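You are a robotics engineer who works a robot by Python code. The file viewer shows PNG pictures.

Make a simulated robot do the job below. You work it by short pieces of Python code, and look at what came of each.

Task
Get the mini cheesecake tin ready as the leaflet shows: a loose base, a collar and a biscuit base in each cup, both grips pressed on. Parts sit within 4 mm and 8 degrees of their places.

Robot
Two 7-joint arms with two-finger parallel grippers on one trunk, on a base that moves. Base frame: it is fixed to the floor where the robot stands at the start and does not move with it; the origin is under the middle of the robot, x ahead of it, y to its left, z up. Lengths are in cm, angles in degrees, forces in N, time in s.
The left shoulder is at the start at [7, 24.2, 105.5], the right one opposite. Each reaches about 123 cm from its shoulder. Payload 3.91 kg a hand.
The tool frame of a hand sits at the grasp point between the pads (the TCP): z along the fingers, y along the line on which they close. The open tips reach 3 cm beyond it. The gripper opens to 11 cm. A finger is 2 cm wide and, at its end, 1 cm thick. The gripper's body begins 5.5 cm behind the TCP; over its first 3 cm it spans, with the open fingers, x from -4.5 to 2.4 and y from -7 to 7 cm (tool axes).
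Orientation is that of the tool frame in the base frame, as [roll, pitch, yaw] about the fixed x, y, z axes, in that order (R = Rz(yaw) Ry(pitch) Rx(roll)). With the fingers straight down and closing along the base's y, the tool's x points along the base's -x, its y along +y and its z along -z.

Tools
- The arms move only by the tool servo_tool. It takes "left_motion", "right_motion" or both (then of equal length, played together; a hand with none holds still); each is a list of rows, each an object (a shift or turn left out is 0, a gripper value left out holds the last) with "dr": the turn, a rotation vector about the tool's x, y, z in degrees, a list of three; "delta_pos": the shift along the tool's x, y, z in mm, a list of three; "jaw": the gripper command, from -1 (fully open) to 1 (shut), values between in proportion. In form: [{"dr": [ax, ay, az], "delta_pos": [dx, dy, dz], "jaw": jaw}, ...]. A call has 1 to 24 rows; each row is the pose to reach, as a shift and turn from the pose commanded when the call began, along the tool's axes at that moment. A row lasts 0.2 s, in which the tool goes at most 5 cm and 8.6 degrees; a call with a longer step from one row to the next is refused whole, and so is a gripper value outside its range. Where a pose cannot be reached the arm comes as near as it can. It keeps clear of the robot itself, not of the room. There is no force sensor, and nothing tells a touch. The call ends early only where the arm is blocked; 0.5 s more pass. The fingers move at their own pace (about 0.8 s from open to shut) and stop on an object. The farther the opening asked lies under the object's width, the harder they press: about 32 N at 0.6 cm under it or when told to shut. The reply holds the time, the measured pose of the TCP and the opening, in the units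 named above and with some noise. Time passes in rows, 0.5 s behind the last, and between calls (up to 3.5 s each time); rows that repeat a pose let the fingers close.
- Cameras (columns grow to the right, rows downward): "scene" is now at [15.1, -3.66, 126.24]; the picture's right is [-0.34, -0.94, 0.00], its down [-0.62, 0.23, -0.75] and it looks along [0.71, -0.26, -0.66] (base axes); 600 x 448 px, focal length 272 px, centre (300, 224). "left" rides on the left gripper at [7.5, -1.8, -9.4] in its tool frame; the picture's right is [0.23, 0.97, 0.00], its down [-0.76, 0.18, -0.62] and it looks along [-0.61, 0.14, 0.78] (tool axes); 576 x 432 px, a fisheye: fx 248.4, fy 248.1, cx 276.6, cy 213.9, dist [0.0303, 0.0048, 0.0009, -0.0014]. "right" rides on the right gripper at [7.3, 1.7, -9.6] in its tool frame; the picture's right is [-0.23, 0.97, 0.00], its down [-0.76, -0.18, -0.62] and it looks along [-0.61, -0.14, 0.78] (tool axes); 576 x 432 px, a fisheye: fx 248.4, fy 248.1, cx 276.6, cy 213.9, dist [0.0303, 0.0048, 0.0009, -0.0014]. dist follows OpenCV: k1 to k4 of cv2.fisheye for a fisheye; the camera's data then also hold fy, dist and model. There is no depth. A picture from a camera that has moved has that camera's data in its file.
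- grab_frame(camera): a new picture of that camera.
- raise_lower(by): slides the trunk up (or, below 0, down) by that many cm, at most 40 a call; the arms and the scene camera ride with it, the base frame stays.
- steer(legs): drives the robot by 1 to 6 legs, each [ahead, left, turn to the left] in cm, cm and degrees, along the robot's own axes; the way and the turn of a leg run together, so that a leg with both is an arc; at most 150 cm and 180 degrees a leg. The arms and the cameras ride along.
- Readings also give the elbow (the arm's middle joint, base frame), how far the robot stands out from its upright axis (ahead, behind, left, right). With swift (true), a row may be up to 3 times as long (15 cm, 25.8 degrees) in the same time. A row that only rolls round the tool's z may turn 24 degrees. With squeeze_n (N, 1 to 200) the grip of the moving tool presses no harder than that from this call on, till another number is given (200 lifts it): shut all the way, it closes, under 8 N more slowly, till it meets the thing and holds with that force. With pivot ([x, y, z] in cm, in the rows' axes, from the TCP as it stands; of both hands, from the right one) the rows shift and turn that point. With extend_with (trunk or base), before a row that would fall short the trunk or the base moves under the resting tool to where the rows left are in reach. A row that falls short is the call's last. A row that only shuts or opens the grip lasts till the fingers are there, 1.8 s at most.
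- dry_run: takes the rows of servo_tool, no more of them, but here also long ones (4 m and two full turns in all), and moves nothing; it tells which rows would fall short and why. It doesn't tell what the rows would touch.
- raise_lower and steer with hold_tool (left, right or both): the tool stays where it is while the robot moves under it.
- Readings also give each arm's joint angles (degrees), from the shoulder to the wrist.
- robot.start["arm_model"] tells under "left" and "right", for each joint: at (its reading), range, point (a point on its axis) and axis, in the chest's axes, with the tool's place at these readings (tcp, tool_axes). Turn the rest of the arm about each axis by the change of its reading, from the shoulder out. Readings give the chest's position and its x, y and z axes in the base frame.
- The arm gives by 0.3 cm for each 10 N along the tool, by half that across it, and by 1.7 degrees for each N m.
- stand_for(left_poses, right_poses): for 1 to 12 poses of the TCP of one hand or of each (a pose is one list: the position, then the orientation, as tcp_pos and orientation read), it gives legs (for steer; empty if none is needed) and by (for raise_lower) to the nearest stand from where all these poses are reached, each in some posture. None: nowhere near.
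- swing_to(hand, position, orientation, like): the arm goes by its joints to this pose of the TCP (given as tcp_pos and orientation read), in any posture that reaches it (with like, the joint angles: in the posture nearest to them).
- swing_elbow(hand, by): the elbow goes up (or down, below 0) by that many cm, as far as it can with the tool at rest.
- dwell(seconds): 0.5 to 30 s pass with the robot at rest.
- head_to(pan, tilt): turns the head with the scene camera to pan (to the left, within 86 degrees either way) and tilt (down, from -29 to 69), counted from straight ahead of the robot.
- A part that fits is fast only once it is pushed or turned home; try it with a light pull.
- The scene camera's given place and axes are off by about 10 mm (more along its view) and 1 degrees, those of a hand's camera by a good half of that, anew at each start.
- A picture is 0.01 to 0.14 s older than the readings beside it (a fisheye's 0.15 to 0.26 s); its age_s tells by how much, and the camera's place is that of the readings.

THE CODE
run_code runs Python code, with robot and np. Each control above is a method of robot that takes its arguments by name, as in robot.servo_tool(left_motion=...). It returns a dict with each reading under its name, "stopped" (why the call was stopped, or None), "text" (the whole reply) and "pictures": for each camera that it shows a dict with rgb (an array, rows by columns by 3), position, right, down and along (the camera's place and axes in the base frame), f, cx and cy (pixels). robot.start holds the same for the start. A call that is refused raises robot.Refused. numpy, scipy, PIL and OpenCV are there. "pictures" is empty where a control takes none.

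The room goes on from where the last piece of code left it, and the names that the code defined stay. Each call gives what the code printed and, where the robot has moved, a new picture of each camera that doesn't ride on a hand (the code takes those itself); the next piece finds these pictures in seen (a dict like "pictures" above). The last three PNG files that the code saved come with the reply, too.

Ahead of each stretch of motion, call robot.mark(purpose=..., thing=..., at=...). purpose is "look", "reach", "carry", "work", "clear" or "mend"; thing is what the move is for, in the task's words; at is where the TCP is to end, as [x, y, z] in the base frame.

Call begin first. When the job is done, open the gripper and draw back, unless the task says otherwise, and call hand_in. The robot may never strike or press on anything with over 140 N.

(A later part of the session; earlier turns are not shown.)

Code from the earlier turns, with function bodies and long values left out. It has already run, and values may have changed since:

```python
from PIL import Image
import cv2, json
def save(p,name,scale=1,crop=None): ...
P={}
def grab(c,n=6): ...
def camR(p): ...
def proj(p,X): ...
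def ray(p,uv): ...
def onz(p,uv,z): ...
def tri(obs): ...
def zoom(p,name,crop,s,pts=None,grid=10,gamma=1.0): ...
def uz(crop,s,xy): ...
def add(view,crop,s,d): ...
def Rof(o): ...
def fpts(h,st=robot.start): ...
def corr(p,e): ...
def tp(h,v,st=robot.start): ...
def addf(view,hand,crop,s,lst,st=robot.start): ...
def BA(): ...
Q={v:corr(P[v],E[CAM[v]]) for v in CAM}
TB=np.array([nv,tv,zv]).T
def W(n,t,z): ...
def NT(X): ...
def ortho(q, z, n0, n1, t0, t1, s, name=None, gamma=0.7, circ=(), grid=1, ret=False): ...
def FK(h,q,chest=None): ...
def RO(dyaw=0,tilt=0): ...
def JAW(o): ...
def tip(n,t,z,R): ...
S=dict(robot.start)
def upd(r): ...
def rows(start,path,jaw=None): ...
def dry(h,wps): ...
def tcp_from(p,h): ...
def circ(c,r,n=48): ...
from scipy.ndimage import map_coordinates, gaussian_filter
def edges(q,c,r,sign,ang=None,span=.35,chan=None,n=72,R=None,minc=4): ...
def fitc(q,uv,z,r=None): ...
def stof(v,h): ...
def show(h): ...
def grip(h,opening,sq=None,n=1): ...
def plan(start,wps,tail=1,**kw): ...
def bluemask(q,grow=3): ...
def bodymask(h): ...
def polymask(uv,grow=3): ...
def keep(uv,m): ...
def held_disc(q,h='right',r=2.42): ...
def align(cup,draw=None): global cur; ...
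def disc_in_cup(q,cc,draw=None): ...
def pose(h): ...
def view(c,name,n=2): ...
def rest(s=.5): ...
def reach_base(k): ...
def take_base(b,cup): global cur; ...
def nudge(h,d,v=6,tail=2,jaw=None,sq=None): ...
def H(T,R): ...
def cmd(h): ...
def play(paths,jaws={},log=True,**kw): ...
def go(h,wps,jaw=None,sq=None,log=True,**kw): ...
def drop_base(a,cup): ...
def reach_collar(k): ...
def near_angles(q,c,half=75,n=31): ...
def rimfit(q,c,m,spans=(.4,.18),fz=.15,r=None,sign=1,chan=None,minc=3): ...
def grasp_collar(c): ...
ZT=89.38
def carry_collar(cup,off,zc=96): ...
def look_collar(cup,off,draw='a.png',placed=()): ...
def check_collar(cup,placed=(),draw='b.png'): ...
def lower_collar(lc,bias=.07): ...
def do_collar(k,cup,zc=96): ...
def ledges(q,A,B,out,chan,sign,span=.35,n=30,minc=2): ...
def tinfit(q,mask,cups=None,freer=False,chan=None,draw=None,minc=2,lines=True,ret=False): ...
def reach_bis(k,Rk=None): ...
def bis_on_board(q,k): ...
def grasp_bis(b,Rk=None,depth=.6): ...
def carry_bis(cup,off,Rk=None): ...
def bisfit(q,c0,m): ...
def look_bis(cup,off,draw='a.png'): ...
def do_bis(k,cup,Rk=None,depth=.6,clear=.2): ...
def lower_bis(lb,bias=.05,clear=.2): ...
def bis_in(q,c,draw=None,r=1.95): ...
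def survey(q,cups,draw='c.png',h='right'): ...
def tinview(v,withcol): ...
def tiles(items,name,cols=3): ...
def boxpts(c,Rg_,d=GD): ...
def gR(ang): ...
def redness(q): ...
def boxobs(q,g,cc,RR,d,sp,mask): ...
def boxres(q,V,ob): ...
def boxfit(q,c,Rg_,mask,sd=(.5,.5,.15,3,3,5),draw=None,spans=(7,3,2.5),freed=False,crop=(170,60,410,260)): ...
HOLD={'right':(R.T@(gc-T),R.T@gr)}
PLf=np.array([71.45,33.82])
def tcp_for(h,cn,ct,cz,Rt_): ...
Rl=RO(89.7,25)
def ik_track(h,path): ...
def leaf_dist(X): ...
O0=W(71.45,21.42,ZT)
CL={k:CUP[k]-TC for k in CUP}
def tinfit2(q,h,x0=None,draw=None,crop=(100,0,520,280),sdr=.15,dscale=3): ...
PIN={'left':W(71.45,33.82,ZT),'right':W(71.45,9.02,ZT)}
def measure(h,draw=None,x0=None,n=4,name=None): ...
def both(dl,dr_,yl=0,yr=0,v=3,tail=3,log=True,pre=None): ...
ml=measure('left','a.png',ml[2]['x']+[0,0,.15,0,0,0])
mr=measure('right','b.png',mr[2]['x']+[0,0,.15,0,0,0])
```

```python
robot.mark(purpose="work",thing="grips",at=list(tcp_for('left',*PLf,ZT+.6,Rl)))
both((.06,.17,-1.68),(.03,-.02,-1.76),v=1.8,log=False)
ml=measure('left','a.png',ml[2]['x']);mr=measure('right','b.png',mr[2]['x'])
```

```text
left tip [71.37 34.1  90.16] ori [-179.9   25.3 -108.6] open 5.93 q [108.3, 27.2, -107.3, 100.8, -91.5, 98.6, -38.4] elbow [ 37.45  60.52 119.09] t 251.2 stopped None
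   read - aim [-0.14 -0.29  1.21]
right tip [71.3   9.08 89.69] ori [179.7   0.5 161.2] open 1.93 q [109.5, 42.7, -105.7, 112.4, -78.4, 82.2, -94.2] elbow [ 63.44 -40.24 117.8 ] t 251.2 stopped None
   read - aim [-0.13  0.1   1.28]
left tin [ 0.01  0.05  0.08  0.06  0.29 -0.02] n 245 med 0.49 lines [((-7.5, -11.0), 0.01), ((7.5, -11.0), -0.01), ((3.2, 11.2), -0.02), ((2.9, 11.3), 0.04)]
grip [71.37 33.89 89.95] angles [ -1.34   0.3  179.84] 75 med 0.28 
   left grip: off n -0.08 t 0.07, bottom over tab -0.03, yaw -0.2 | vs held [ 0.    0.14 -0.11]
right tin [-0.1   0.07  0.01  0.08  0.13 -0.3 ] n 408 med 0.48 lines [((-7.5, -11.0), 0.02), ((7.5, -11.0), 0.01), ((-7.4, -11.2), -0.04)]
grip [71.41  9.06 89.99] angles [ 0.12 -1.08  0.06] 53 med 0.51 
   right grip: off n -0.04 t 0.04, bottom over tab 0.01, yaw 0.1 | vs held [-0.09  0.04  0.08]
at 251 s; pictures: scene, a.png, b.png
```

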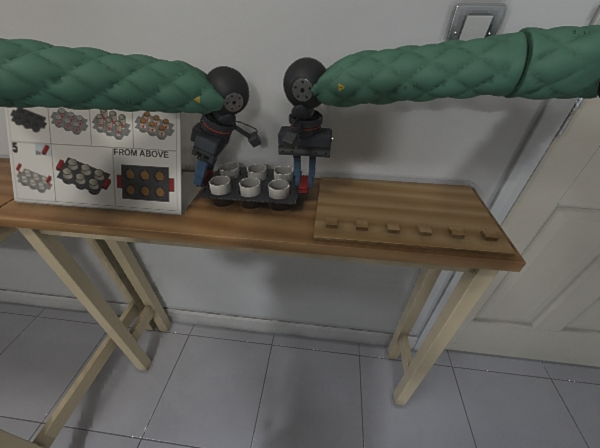

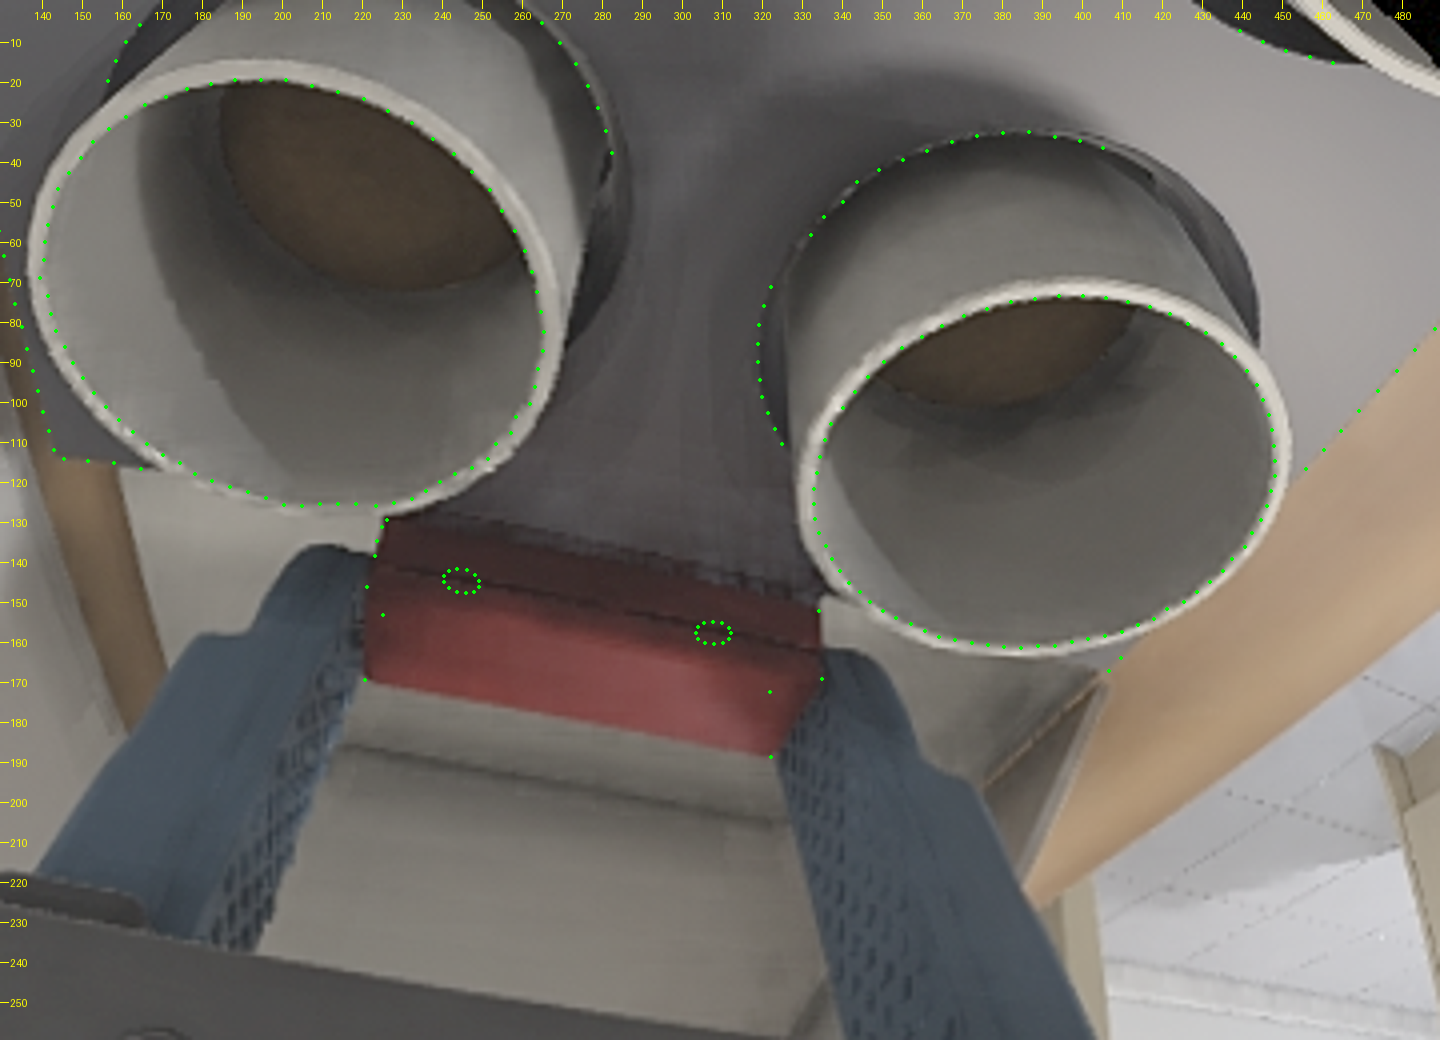

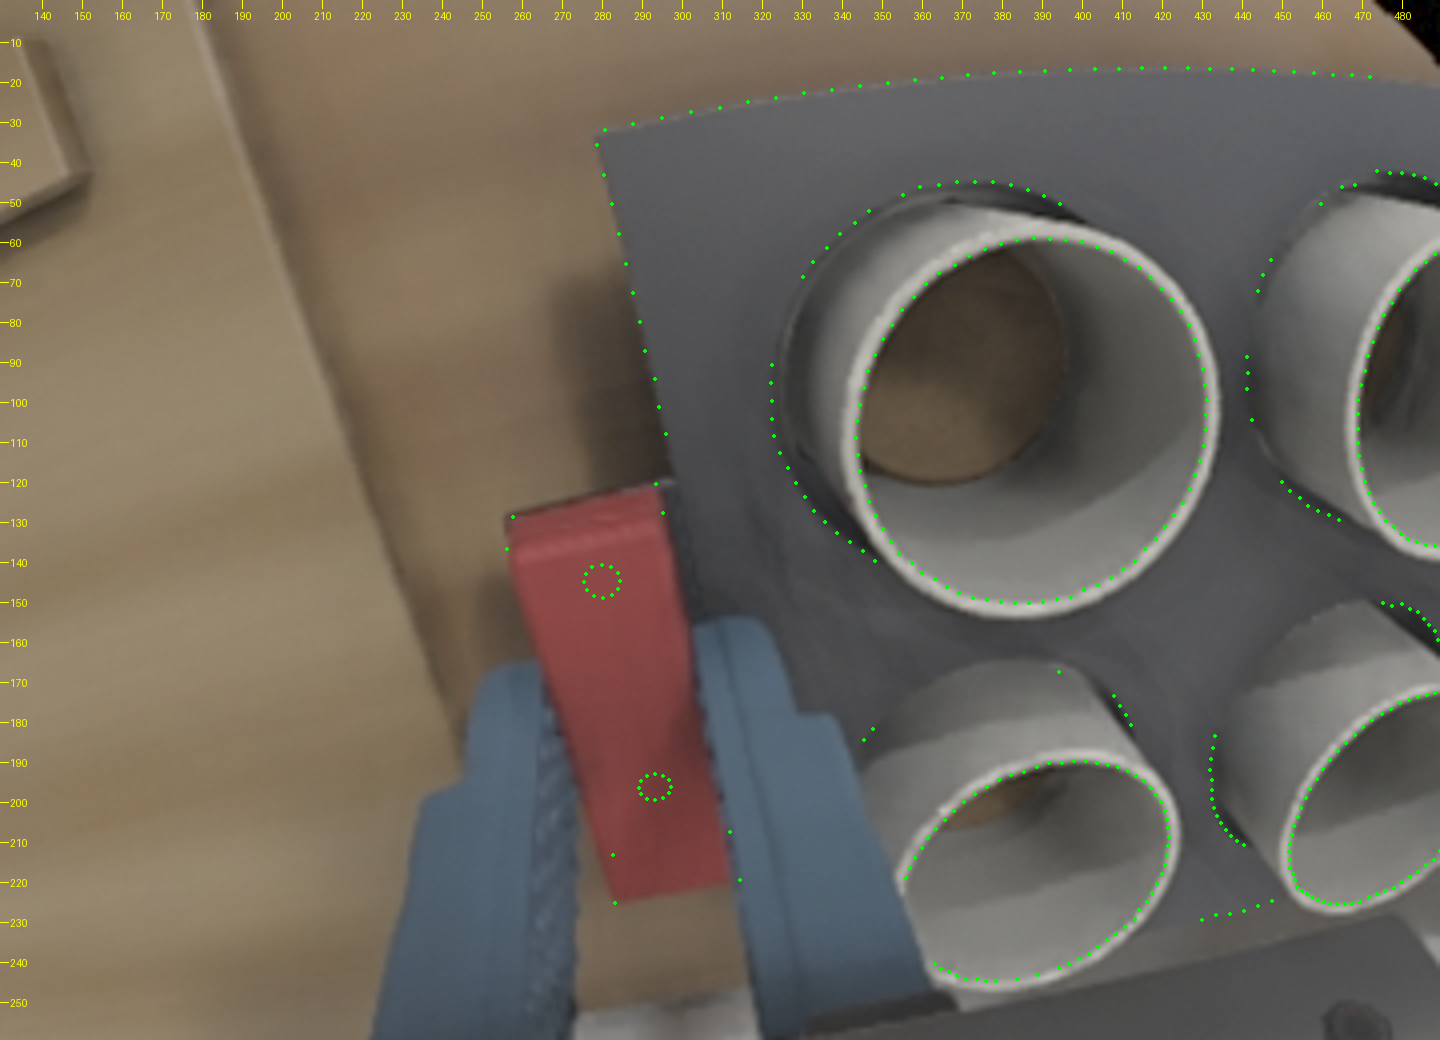

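```python
robot.mark(purpose="work",thing="grips",at=list(tcp_for('left',*PLf,ZT+.95,Rl)))
both((0,-.17,1.64),(0,0,1.72),v=1.8,log=False)
ml=measure('left','a.png',ml[2]['x']+[0,0,.15,0,0,0]);mr=measure('right','b.png',mr[2]['x']+[0,0,.15,0,0,0])
```

```text
left tip [71.44 34.27 90.54] ori [ 180.    25.1 -108.6] open 5.93 q [108.9, 27.6, -106.7, 101.4, -91.0, 98.9, -38.3] elbow [ 36.77  61.42 119.66] t 253.1 stopped None
   read - aim [-0.06  0.06 -0.04]
right tip [71.52  9.1  90.04] ori [179.7   0.4 161.3] open 1.93 q [110.6, 42.8, -106.0, 113.0, -77.6, 82.3, -93.9] elbow [ 62.79 -40.56 118.45] t 253.1 stopped None
   read - aim [ 0.09  0.12 -0.09]
left tin [ 0.06  0.21 -0.05  0.19  0.25 -0.  ] n 244 med 0.49 lines [((-7.5, -11.0), 0.0), ((7.5, -11.0), -0.01), ((-7.4, 11.2), -0.06), ((3.2, 11.2), -0.02)]
grip [71.39 33.87 90.45] angles [  -1.23    0.36 -179.98] 84 med 0.43 
   left grip: off n -0.06 t 0.05, bottom over tab 0.47, yaw 0.0 | vs held [-0.    0.12 -0.1 ]
right tin [ 0.12  0.1  -0.01  0.12 -0.02 -0.23] n 414 med 0.48 lines [((-7.5, -11.0), 0.01), ((7.5, -11.0), 0.02), ((-7.4, -11.2), -0.03)]
grip [71.41  9.05 90.37] angles [-0.06 -0.89  0.08] 54 med 0.35 
   right grip: off n -0.04 t 0.03, bottom over tab 0.39, yaw 0.1 | vs held [-0.08  0.04  0.07]
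at 253 s; pictures: scene, a.png, b.png
```

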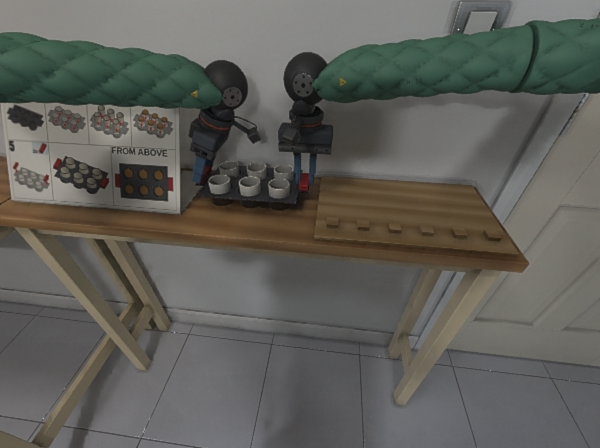

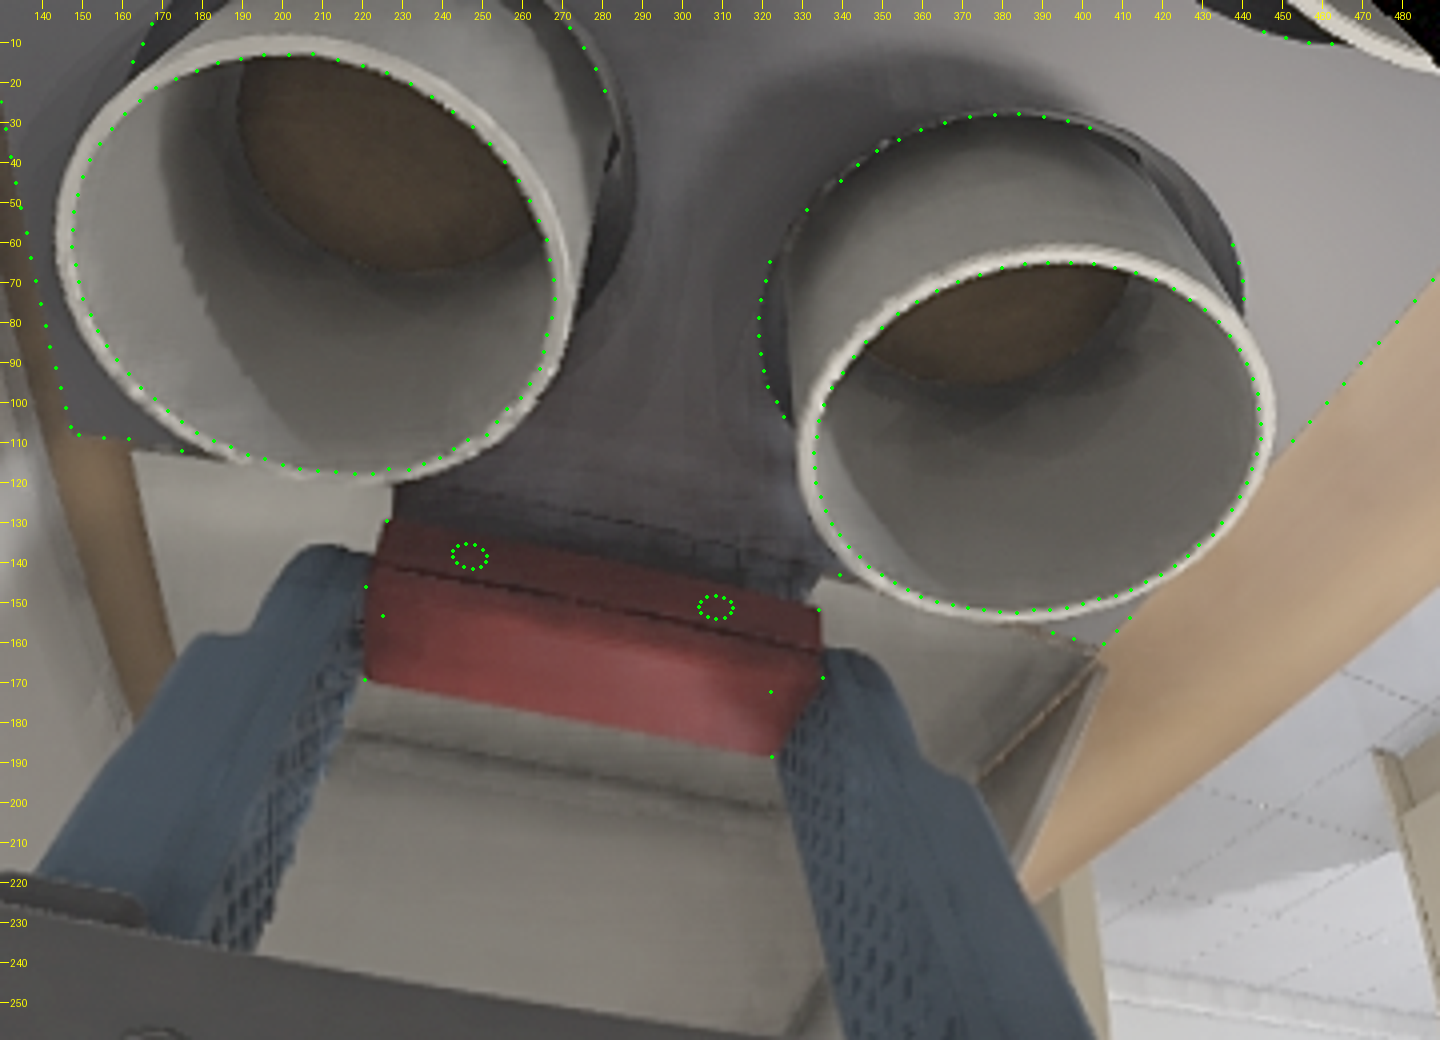

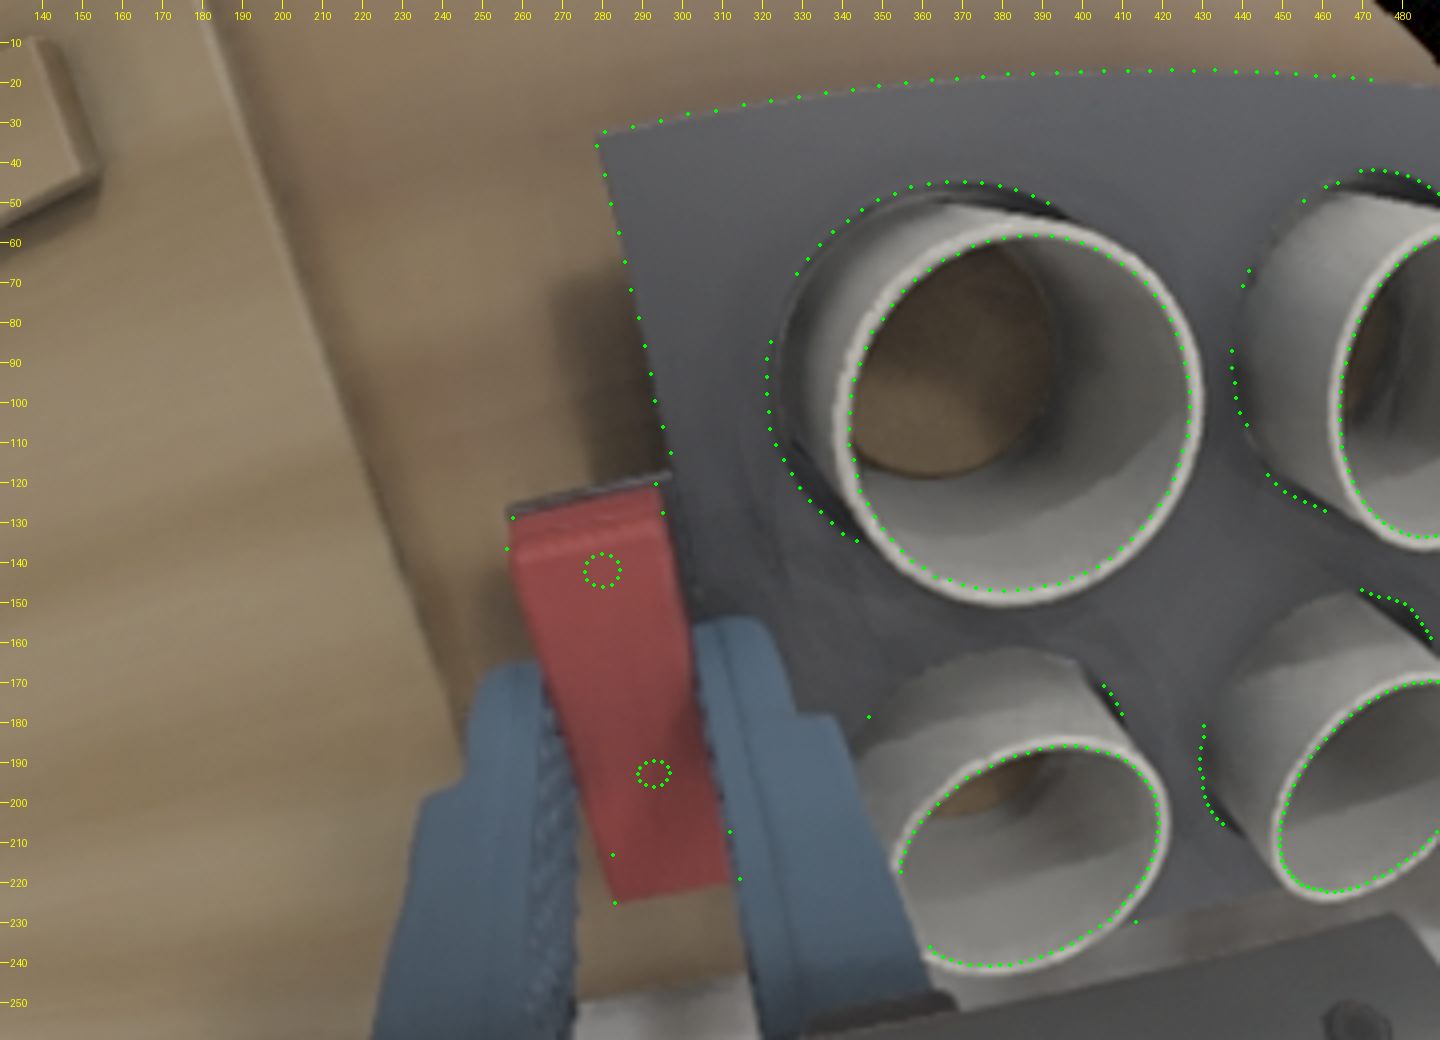

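```python
pa=tinfit2(Q['g2t'],'right');pb=tinfit2(Q['m_right'],'right',mr[2]['x'])
A=ortho(pa,86.72,58,82,-2,9,30,ret=True);B=ortho(pb,86.72,58,82,-2,9,30,ret=True)
def edge_t(I,r0,r1):
    g=I[r0:r1].astype(float).mean((0,2));d=gaussian_filter(g,1.5,order=1);i=np.argmax(d[60:160])+60;w=d[i-4:i+5]-d[i-4:i+5].min();return 9-((w*np.arange(i-4,i+5)).sum()/w.sum()+.5)/30
for r0,r1 in[(330,400),(420,500),(520,600)]: print(82-r0/30,edge_t(A,r0,r1),edge_t(B,r0,r1))
tiles([ortho(p,87.5,58,68,-1,8,60,gamma=.7) for p in(pa,pb)],'a.png',2)
for nm,p,h in[('before',pa,'right'),('now',pb,'right'),('before',tinfit2(Q['g1t'],'left'),'left'),('now',tinfit2(Q['m_left'],'left',ml[2]['x']),'left')]:
    for k in(['FR','BR','FM','BM'] if h=='right' else['FL','BL']):
        c0=O0+W(*CL[k][:2],2.06);c,uv,e=rimfit(p,c0,bluemask(p,2)|bodymask(h),fz=.01);print(nm,k,NT(c-c0),end=' | ')
    print()
view('scene','tmp',6);zoom(P['tmp'],'b.png',(180,150,330,225),10,gamma=.7)
zoom(Q['m_left'],'c.png',(205,105,350,200),10,gamma=.5)
print(S['chest position'],S['chest axes'])
```

```text
right tin [-0.02 -0.02  0.08  0.12  0.13 -0.43] n 438 med 0.49 lines 
right tin [ 0.12  0.1  -0.01  0.12 -0.02 -0.23] n 414 med 0.48 lines 
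71.0 5.562168773653971 5.469855262009317
68.0 5.583474638360309 5.504294222386136
64.66666666666667 5.59996041125161 5.529922068319452
left tin [ 0.03  0.13 -0.   -0.03  0.36 -0.13] n 253 med 0.50 lines 
left tin [ 0.06  0.21 -0.05  0.19  0.25 -0.  ] n 244 med 0.49 lines 
before FR [ 0.    0.07 -0.  ] | before BR [-0.08  0.16 -0.02] | before FM [ 0.07 -0.17 -0.01] | before BM [ 0.03 -0.02 -0.02] | 
now FR [-0.    0.07  0.  ] | now BR [-0.09  0.16 -0.02] | now FM [ 0.07 -0.17 -0.01] | now BM [ 0.02 -0.02 -0.02] | 
before FL [ 0.01 -0.02  0.01] | before BL [-0.03  0.04  0.02] | 
now FL [ 0.02 -0.03  0.01] | now BL [-0.03  0.04  0.02] | 
[1.13, -0.18, 104.48] [[0.9999, 0.0001, -0.0106], [0.0, 1.0, 0.0009], [0.0106, -0.0009, 0.9999]]
at 253 s; pictures: a.png, b.png, c.png
```

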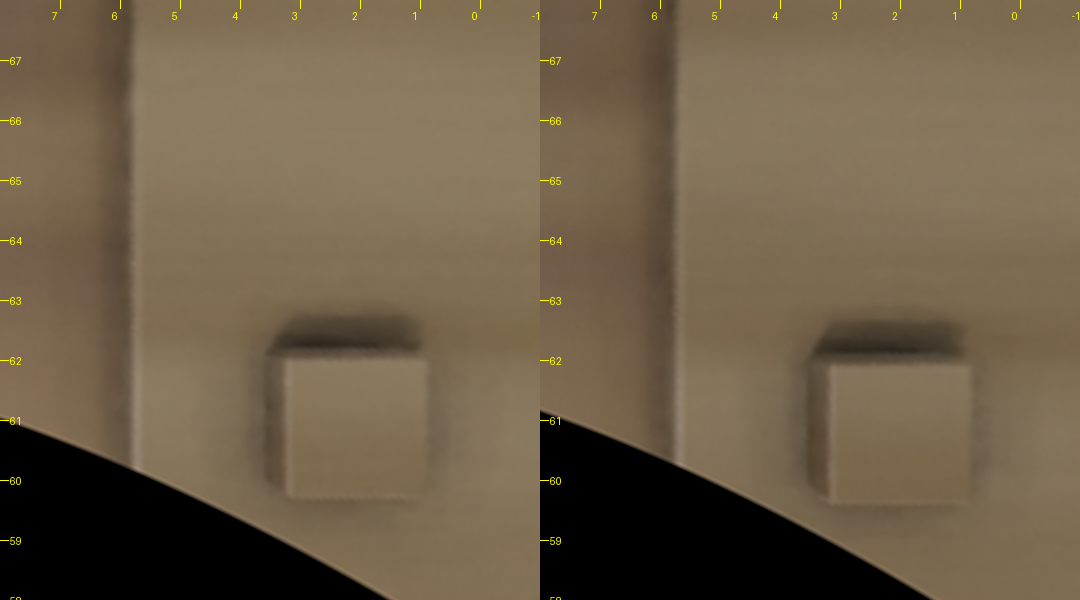

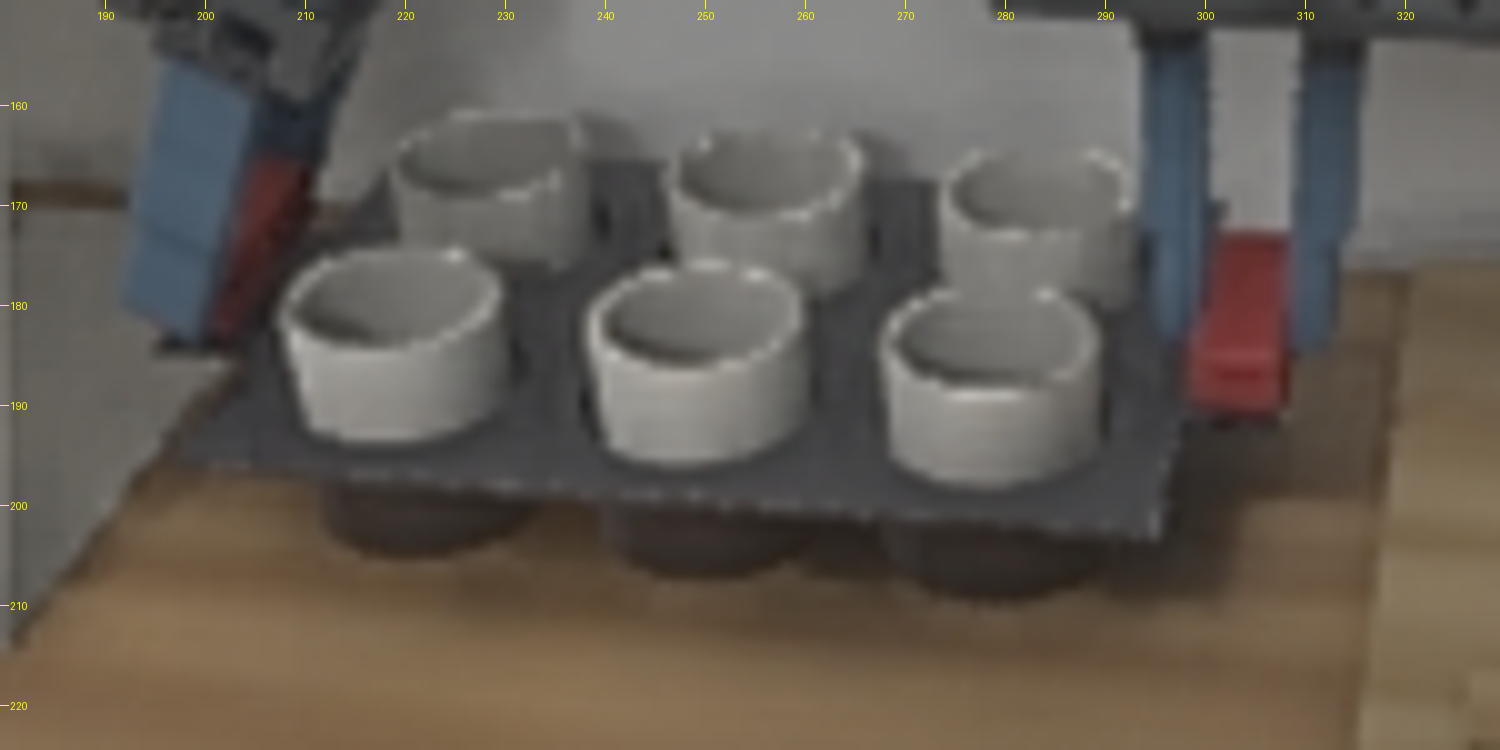

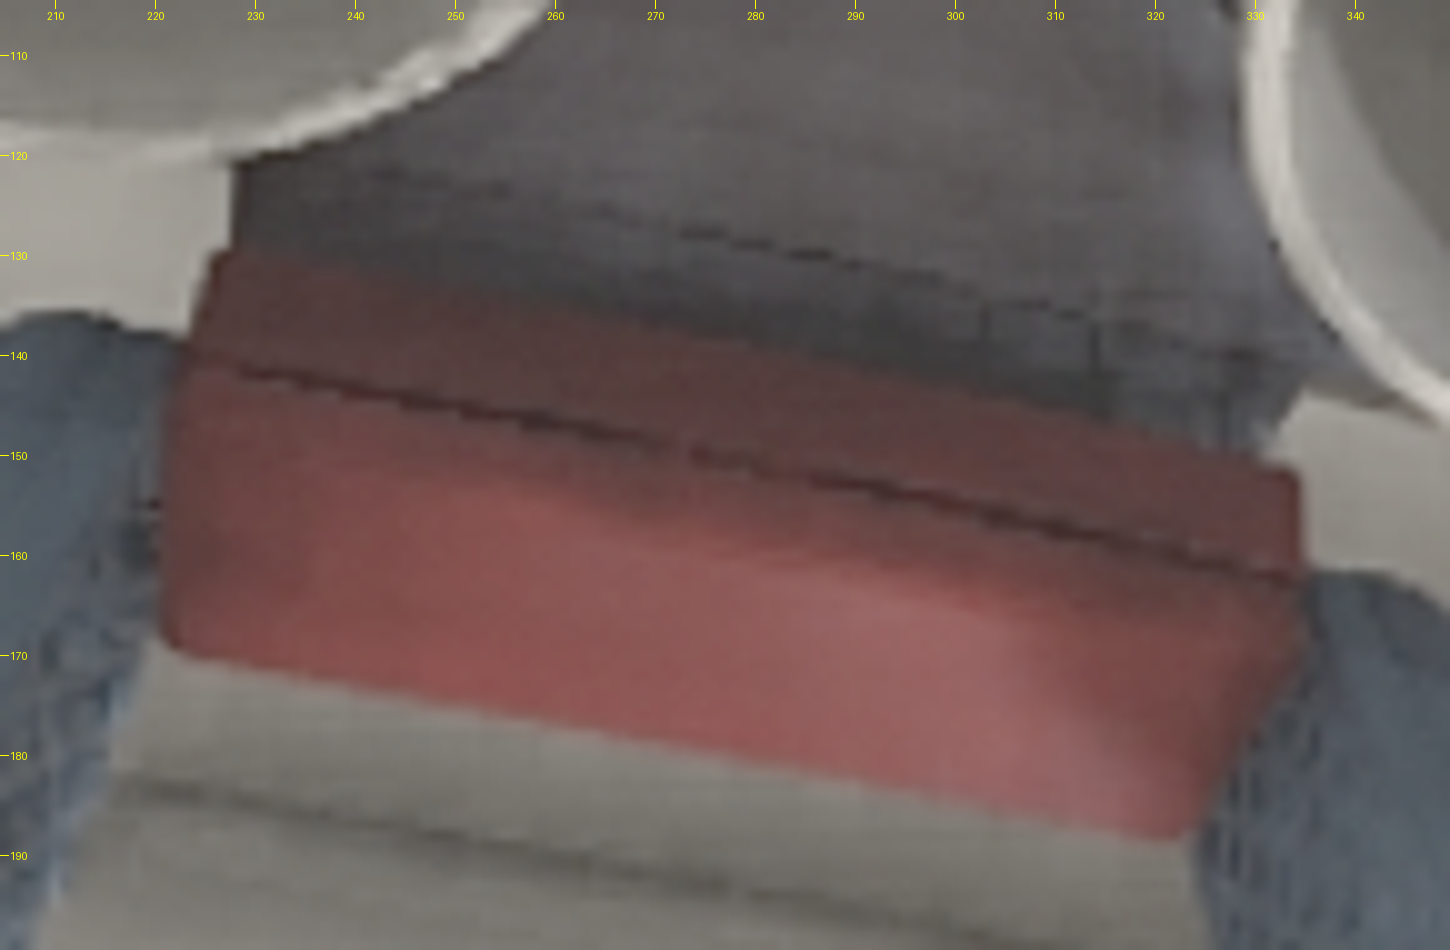

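```python
def brief():
    global ml,mr
    ml=measure('left',None,ml[2]['x']);mr=measure('right',None,mr[2]['x']);print('chest',S['chest position'],S['chest axes'][0])
robot.mark(purpose="mend",thing="grips",at=list(tcp_for('left',*PLf,ZT+.6,Rl)))
both((.04,.1,-1.7),(0,0,-1.68),v=1.8,log=False,tail=4)
brief();IM0={h:Q['m_'+h] for h in('left','right')}
both((0,-.12,1.12),(0,0,1.2),v=1.8,log=False,tail=3)
brief();IM1={h:Q['m_'+h] for h in('left','right')}
```

```text
left tip [71.5  34.15 90.14] ori [-179.8   25.6 -108.4] open 5.93 q [108.2, 27.1, -107.1, 100.7, -91.7, 98.8, -38.3] elbow [ 37.24  60.91 118.88] t 255.2 stopped None
   read - aim [-0.06 -0.19  1.25]
right tip [71.43  8.99 89.77] ori [179.4   0.5 161.2] open 1.93 q [109.8, 42.7, -106.0, 112.5, -78.2, 82.0, -94.2] elbow [ 63.07 -40.46 117.86] t 255.2 stopped None
   read - aim [ 0.   -0.    1.32]
left tin [0.13 0.1  0.05 0.13 0.26 0.08] n 242 med 0.54 lines 
grip [71.4  33.88 89.95] angles [  -1.62    0.27 -179.91] 72 med 0.30 
   left grip: off n -0.05 t 0.06, bottom over tab -0.03, yaw 0.1 | vs held [-0.    0.14 -0.11]
right tin [ 0.05 -0.01  0.14  0.28  0.04 -0.35] n 413 med 0.49 lines 
grip [71.39  9.05 90.  ] angles [ 0.13 -1.13  0.16] 53 med 0.52 
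   right grip: off n -0.06 t 0.03, bottom over tab 0.02, yaw 0.2 | vs held [-0.1   0.04  0.09]
chest [0.57, -0.04, 104.6] [1.0, 0.0001, -0.0054]
left tip [71.6  34.1  90.14] ori [-179.8   25.2 -108.6] open 5.93 q [108.5, 27.5, -106.7, 101.3, -91.4, 98.8, -38.1] elbow [ 36.97  60.84 119.25] t 256.7 stopped None
   read - aim [ 0.04 -0.1   0.13]
right tip [71.42  8.98 89.78] ori [179.4   0.4 161.2] open 1.93 q [110.1, 43.0, -105.7, 113.1, -78.1, 82.2, -93.8] elbow [ 62.58 -40.67 117.96] t 256.7 stopped None
   read - aim [-0.01 -0.02  0.13]
left tin [ 0.09  0.05  0.01  0.2   0.18 -0.14] n 242 med 0.52 lines 
grip [71.48 33.87 89.97] angles [  -1.16    0.41 -179.98] 75 med 0.39 
   left grip: off n 0.03 t 0.05, bottom over tab -0.01, yaw 0.0 | vs held [-0.01  0.13 -0.11]
right tin [ 0.04 -0.02  0.14  0.29  0.02 -0.34] n 411 med 0.48 lines 
grip [71.39  9.05 90.  ] angles [ 0.16 -1.    0.14] 53 med 0.50 
   right grip: off n -0.06 t 0.03, bottom over tab 0.02, yaw 0.1 | vs held [-0.1   0.04  0.09]
chest [1.07, 0.04, 104.56] [0.9999, 0.0, -0.0103]
at 257 s; pictures: scene
```

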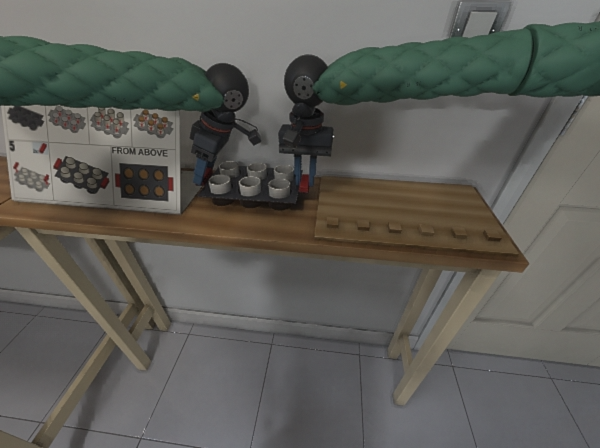

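```python
tiles([Image.fromarray(((I['left']['rgb'][105:200,205:350]/255.)**.5*255).astype(np.uint8)).resize((725,475),Image.BICUBIC) for I in(IM0,IM1)],'c.png',2)
robot.mark(purpose="work",thing="grips",at=list(tcp_for('left',*PLf,ZT+1.1,Rl)))
upd(robot.servo_tool(left_motion=[dict(jaw=1)]*2,right_motion=[dict(jaw=1)]*2,squeeze_n=1));print(S['left_opening'],S['right_opening'])
both((0,0,.6),(0,0,.6),v=1.2,log=False,tail=3)
def measure2(h,x0,draw):
    q=view(h,'m_'+h,4);p=tinfit2(q,h,x0);best=None
    T,R=pose(h);Rt_,o=p['toTin'];c0=Rt_.T@(T+R@HOLD[h][0]-o)+O0;g0=Rt_.T@R@HOLD[h][1]
    seat=PIN[h]+[0,0,.6];print('   if still held, bottom over tab: %.2f'%(c0[2]-seat[2]))
    zoom(q,draw,(190,90,370,240),8,np.vstack([proj(p,boxpts(seat,gR(0)))]),gamma=.6);return p
pl_=measure2('left',ml[2]['x'],'a.png');pr_=measure2('right',mr[2]['x'],'b.png')
```

```text
6.0 1.98
left tip [71.5  34.14 90.51] ori [-179.9   25.2 -108.7] open 6.0 q [108.6, 27.6, -106.6, 101.4, -91.2, 99.0, -38.2] elbow [ 36.88  60.85 119.53] t 258.9 stopped None
   read - aim [-0.05 -0.05 -0.1 ]
right tip [71.45  8.97 90.24] ori [179.7  -0.1 160.8] open 2.0 q [110.8, 42.8, -106.1, 112.9, -77.1, 82.2, -93.8] elbow [ 62.82 -40.41 118.29] t 258.9 stopped None
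   read - aim [ 0.05 -0.01 -0.01]
left tin [ 0.09  0.08 -0.03  0.14  0.22 -0.15] n 239 med 0.60 lines 
   if still held, bottom over tab: 0.53
right tin [ 0.16  0.    0.01  0.1   0.13 -0.48] n 419 med 0.46 lines 
   if still held, bottom over tab: 0.48
at 259 s; pictures: scene, c.png, a.png, b.png
```

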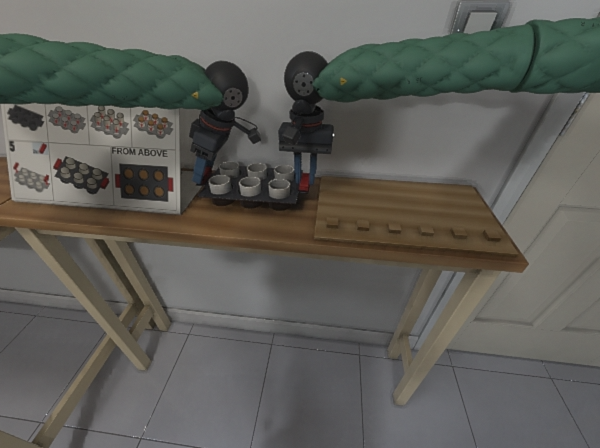

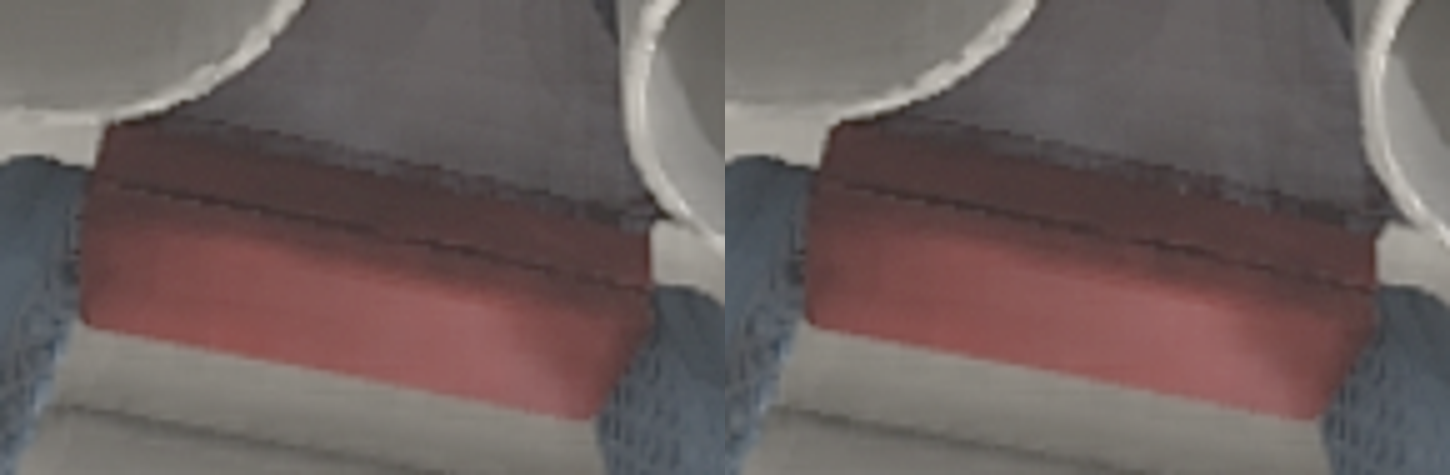

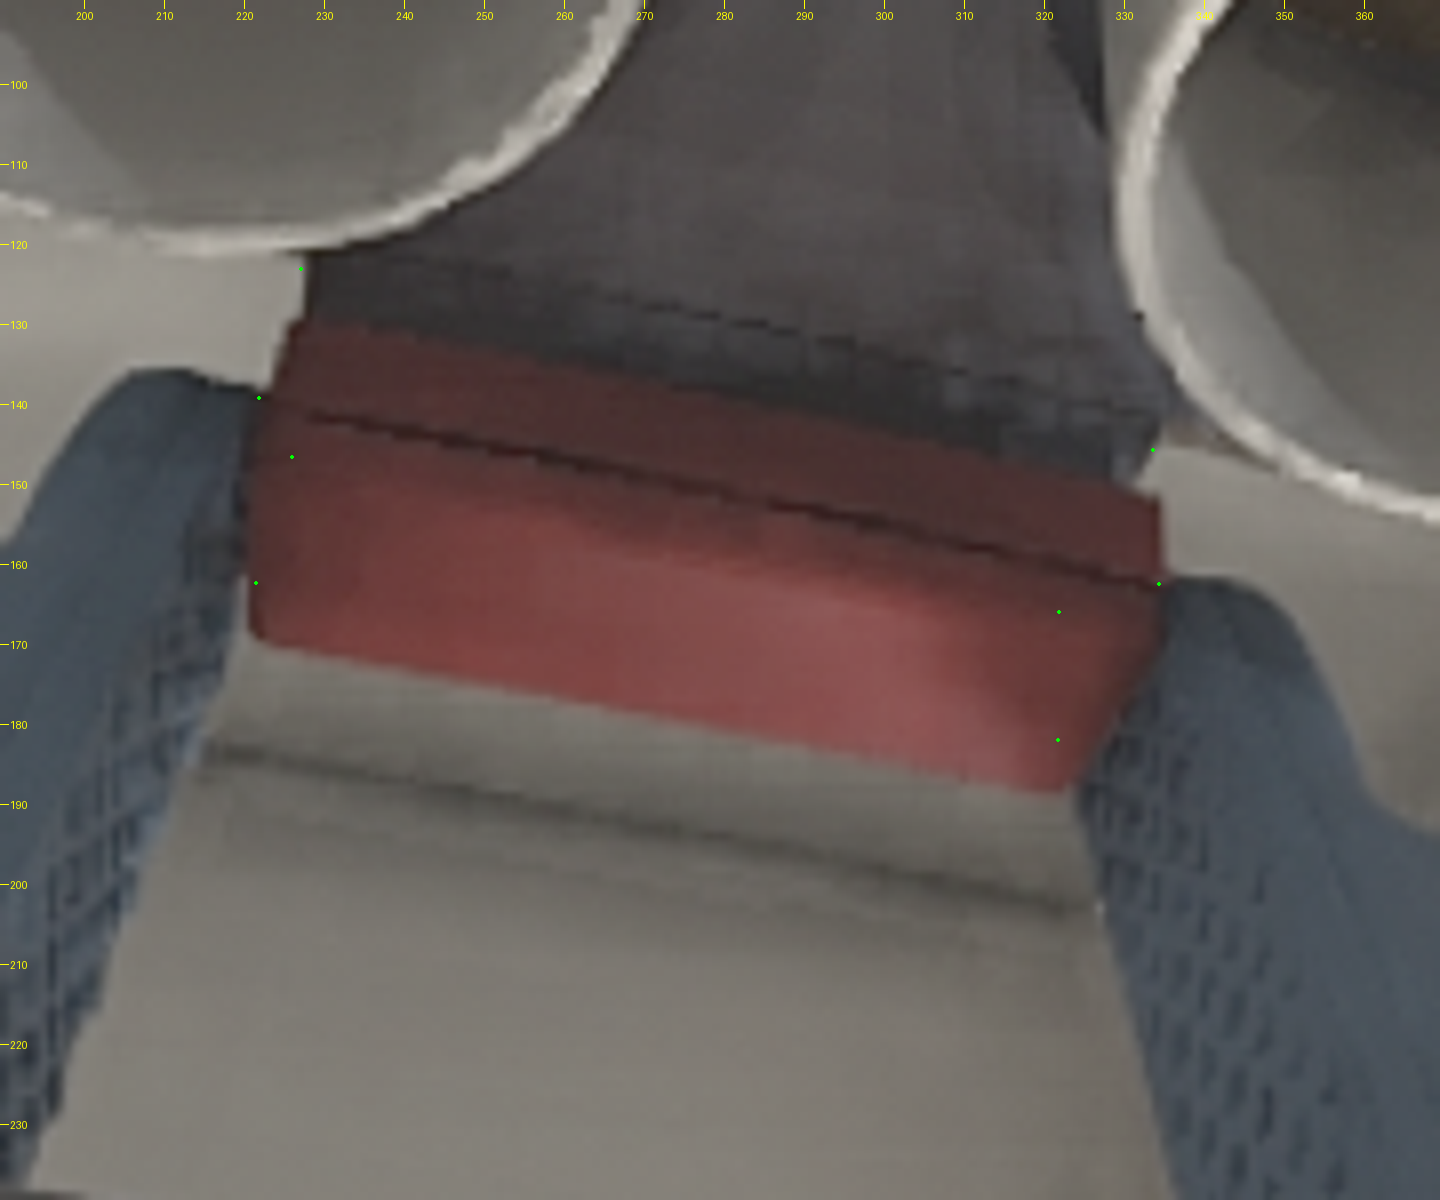

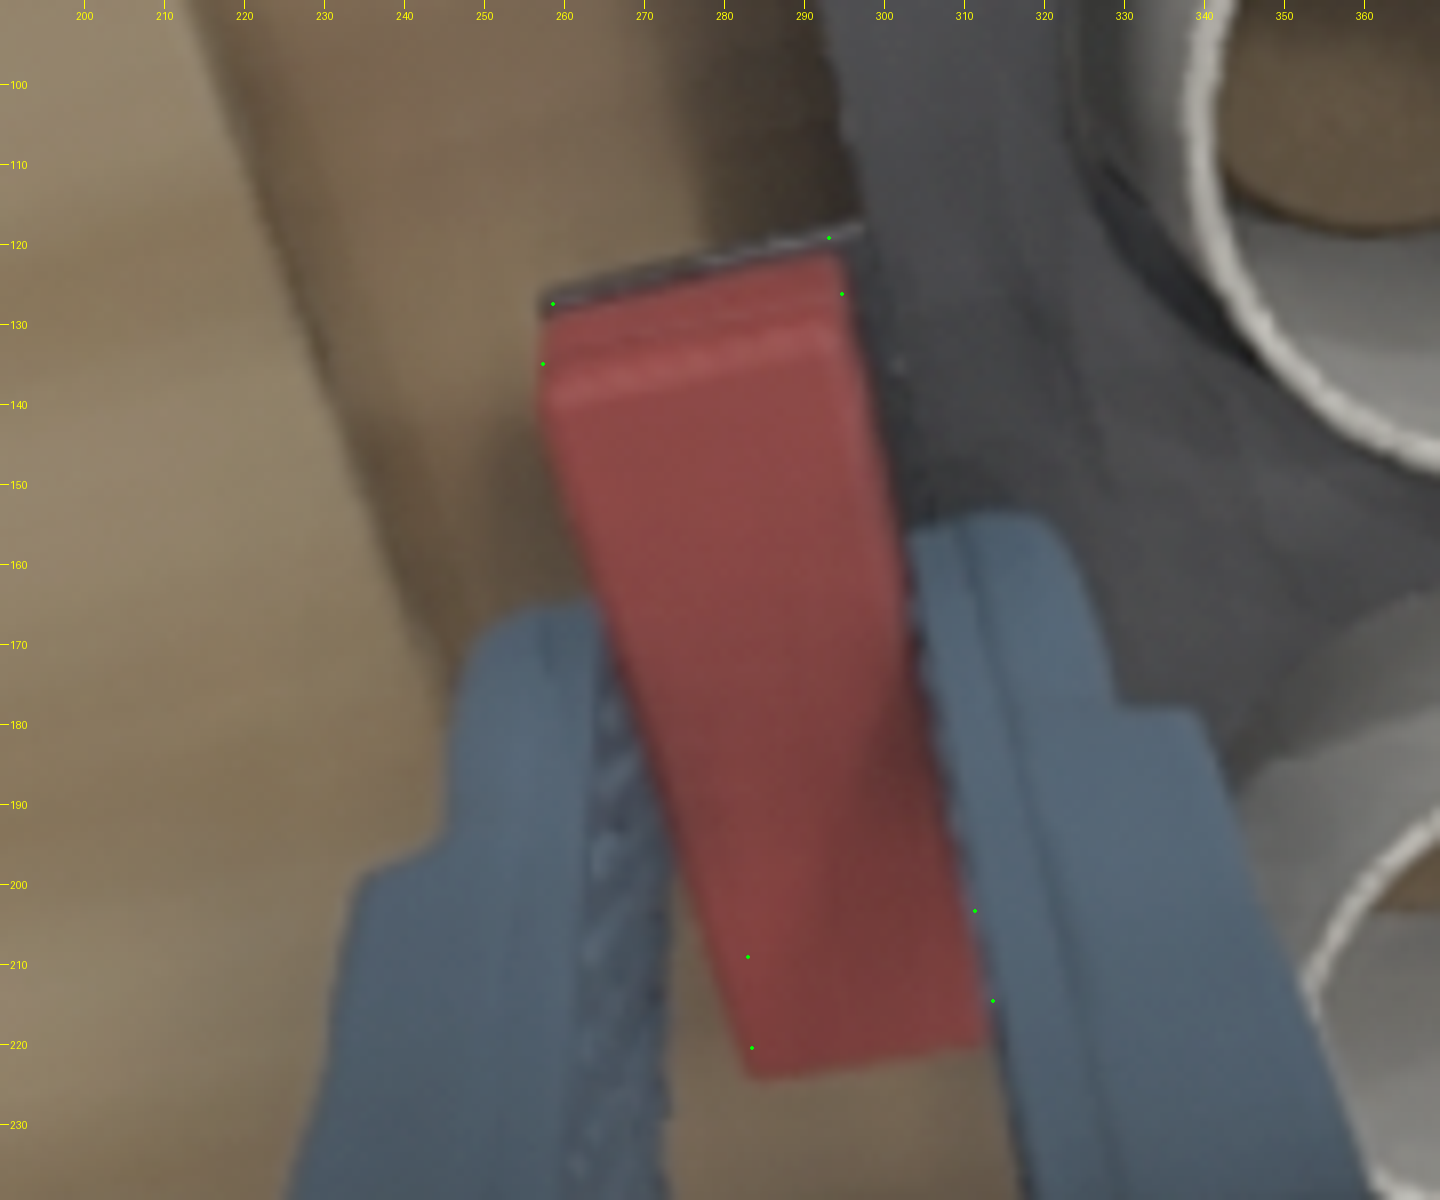

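```python
def leaf(q,t0,t1,u0,u1,s,gamma=.9):
    a=np.array([61.,85.95]);d=np.array([15.35,26.25]);d/=np.linalg.norm(d)
    u=u1-(np.arange(int((u1-u0)*s))+.5)/s;t=t1-(np.arange(int((t1-t0)*s))+.5)/s;T,U=np.meshgrid(t,u)
    Xs=np.stack([a[0]+d[0]*U,T,a[1]+d[1]*U],-1).reshape(-1,3)@TB.T
    uv=proj(q,Xs).reshape(len(u),len(t),2).astype(np.float32)
    return Image.fromarray(((cv2.remap(q['rgb'],uv[...,0],uv[...,1],cv2.INTER_LANCZOS4)/255.)**gamma*255).astype(np.uint8))
leaf(Q['l1'],36,80,0,17,34).save('a.png')
leaf(Q['s1'],36,80,0,31,30).save('b.png')
tiles([leaf(Q[v],64,79,0,15,48) for v in('l1','l4')],'c.png',2)
```

```text
at 259 s; pictures: a.png, b.png, c.png
```

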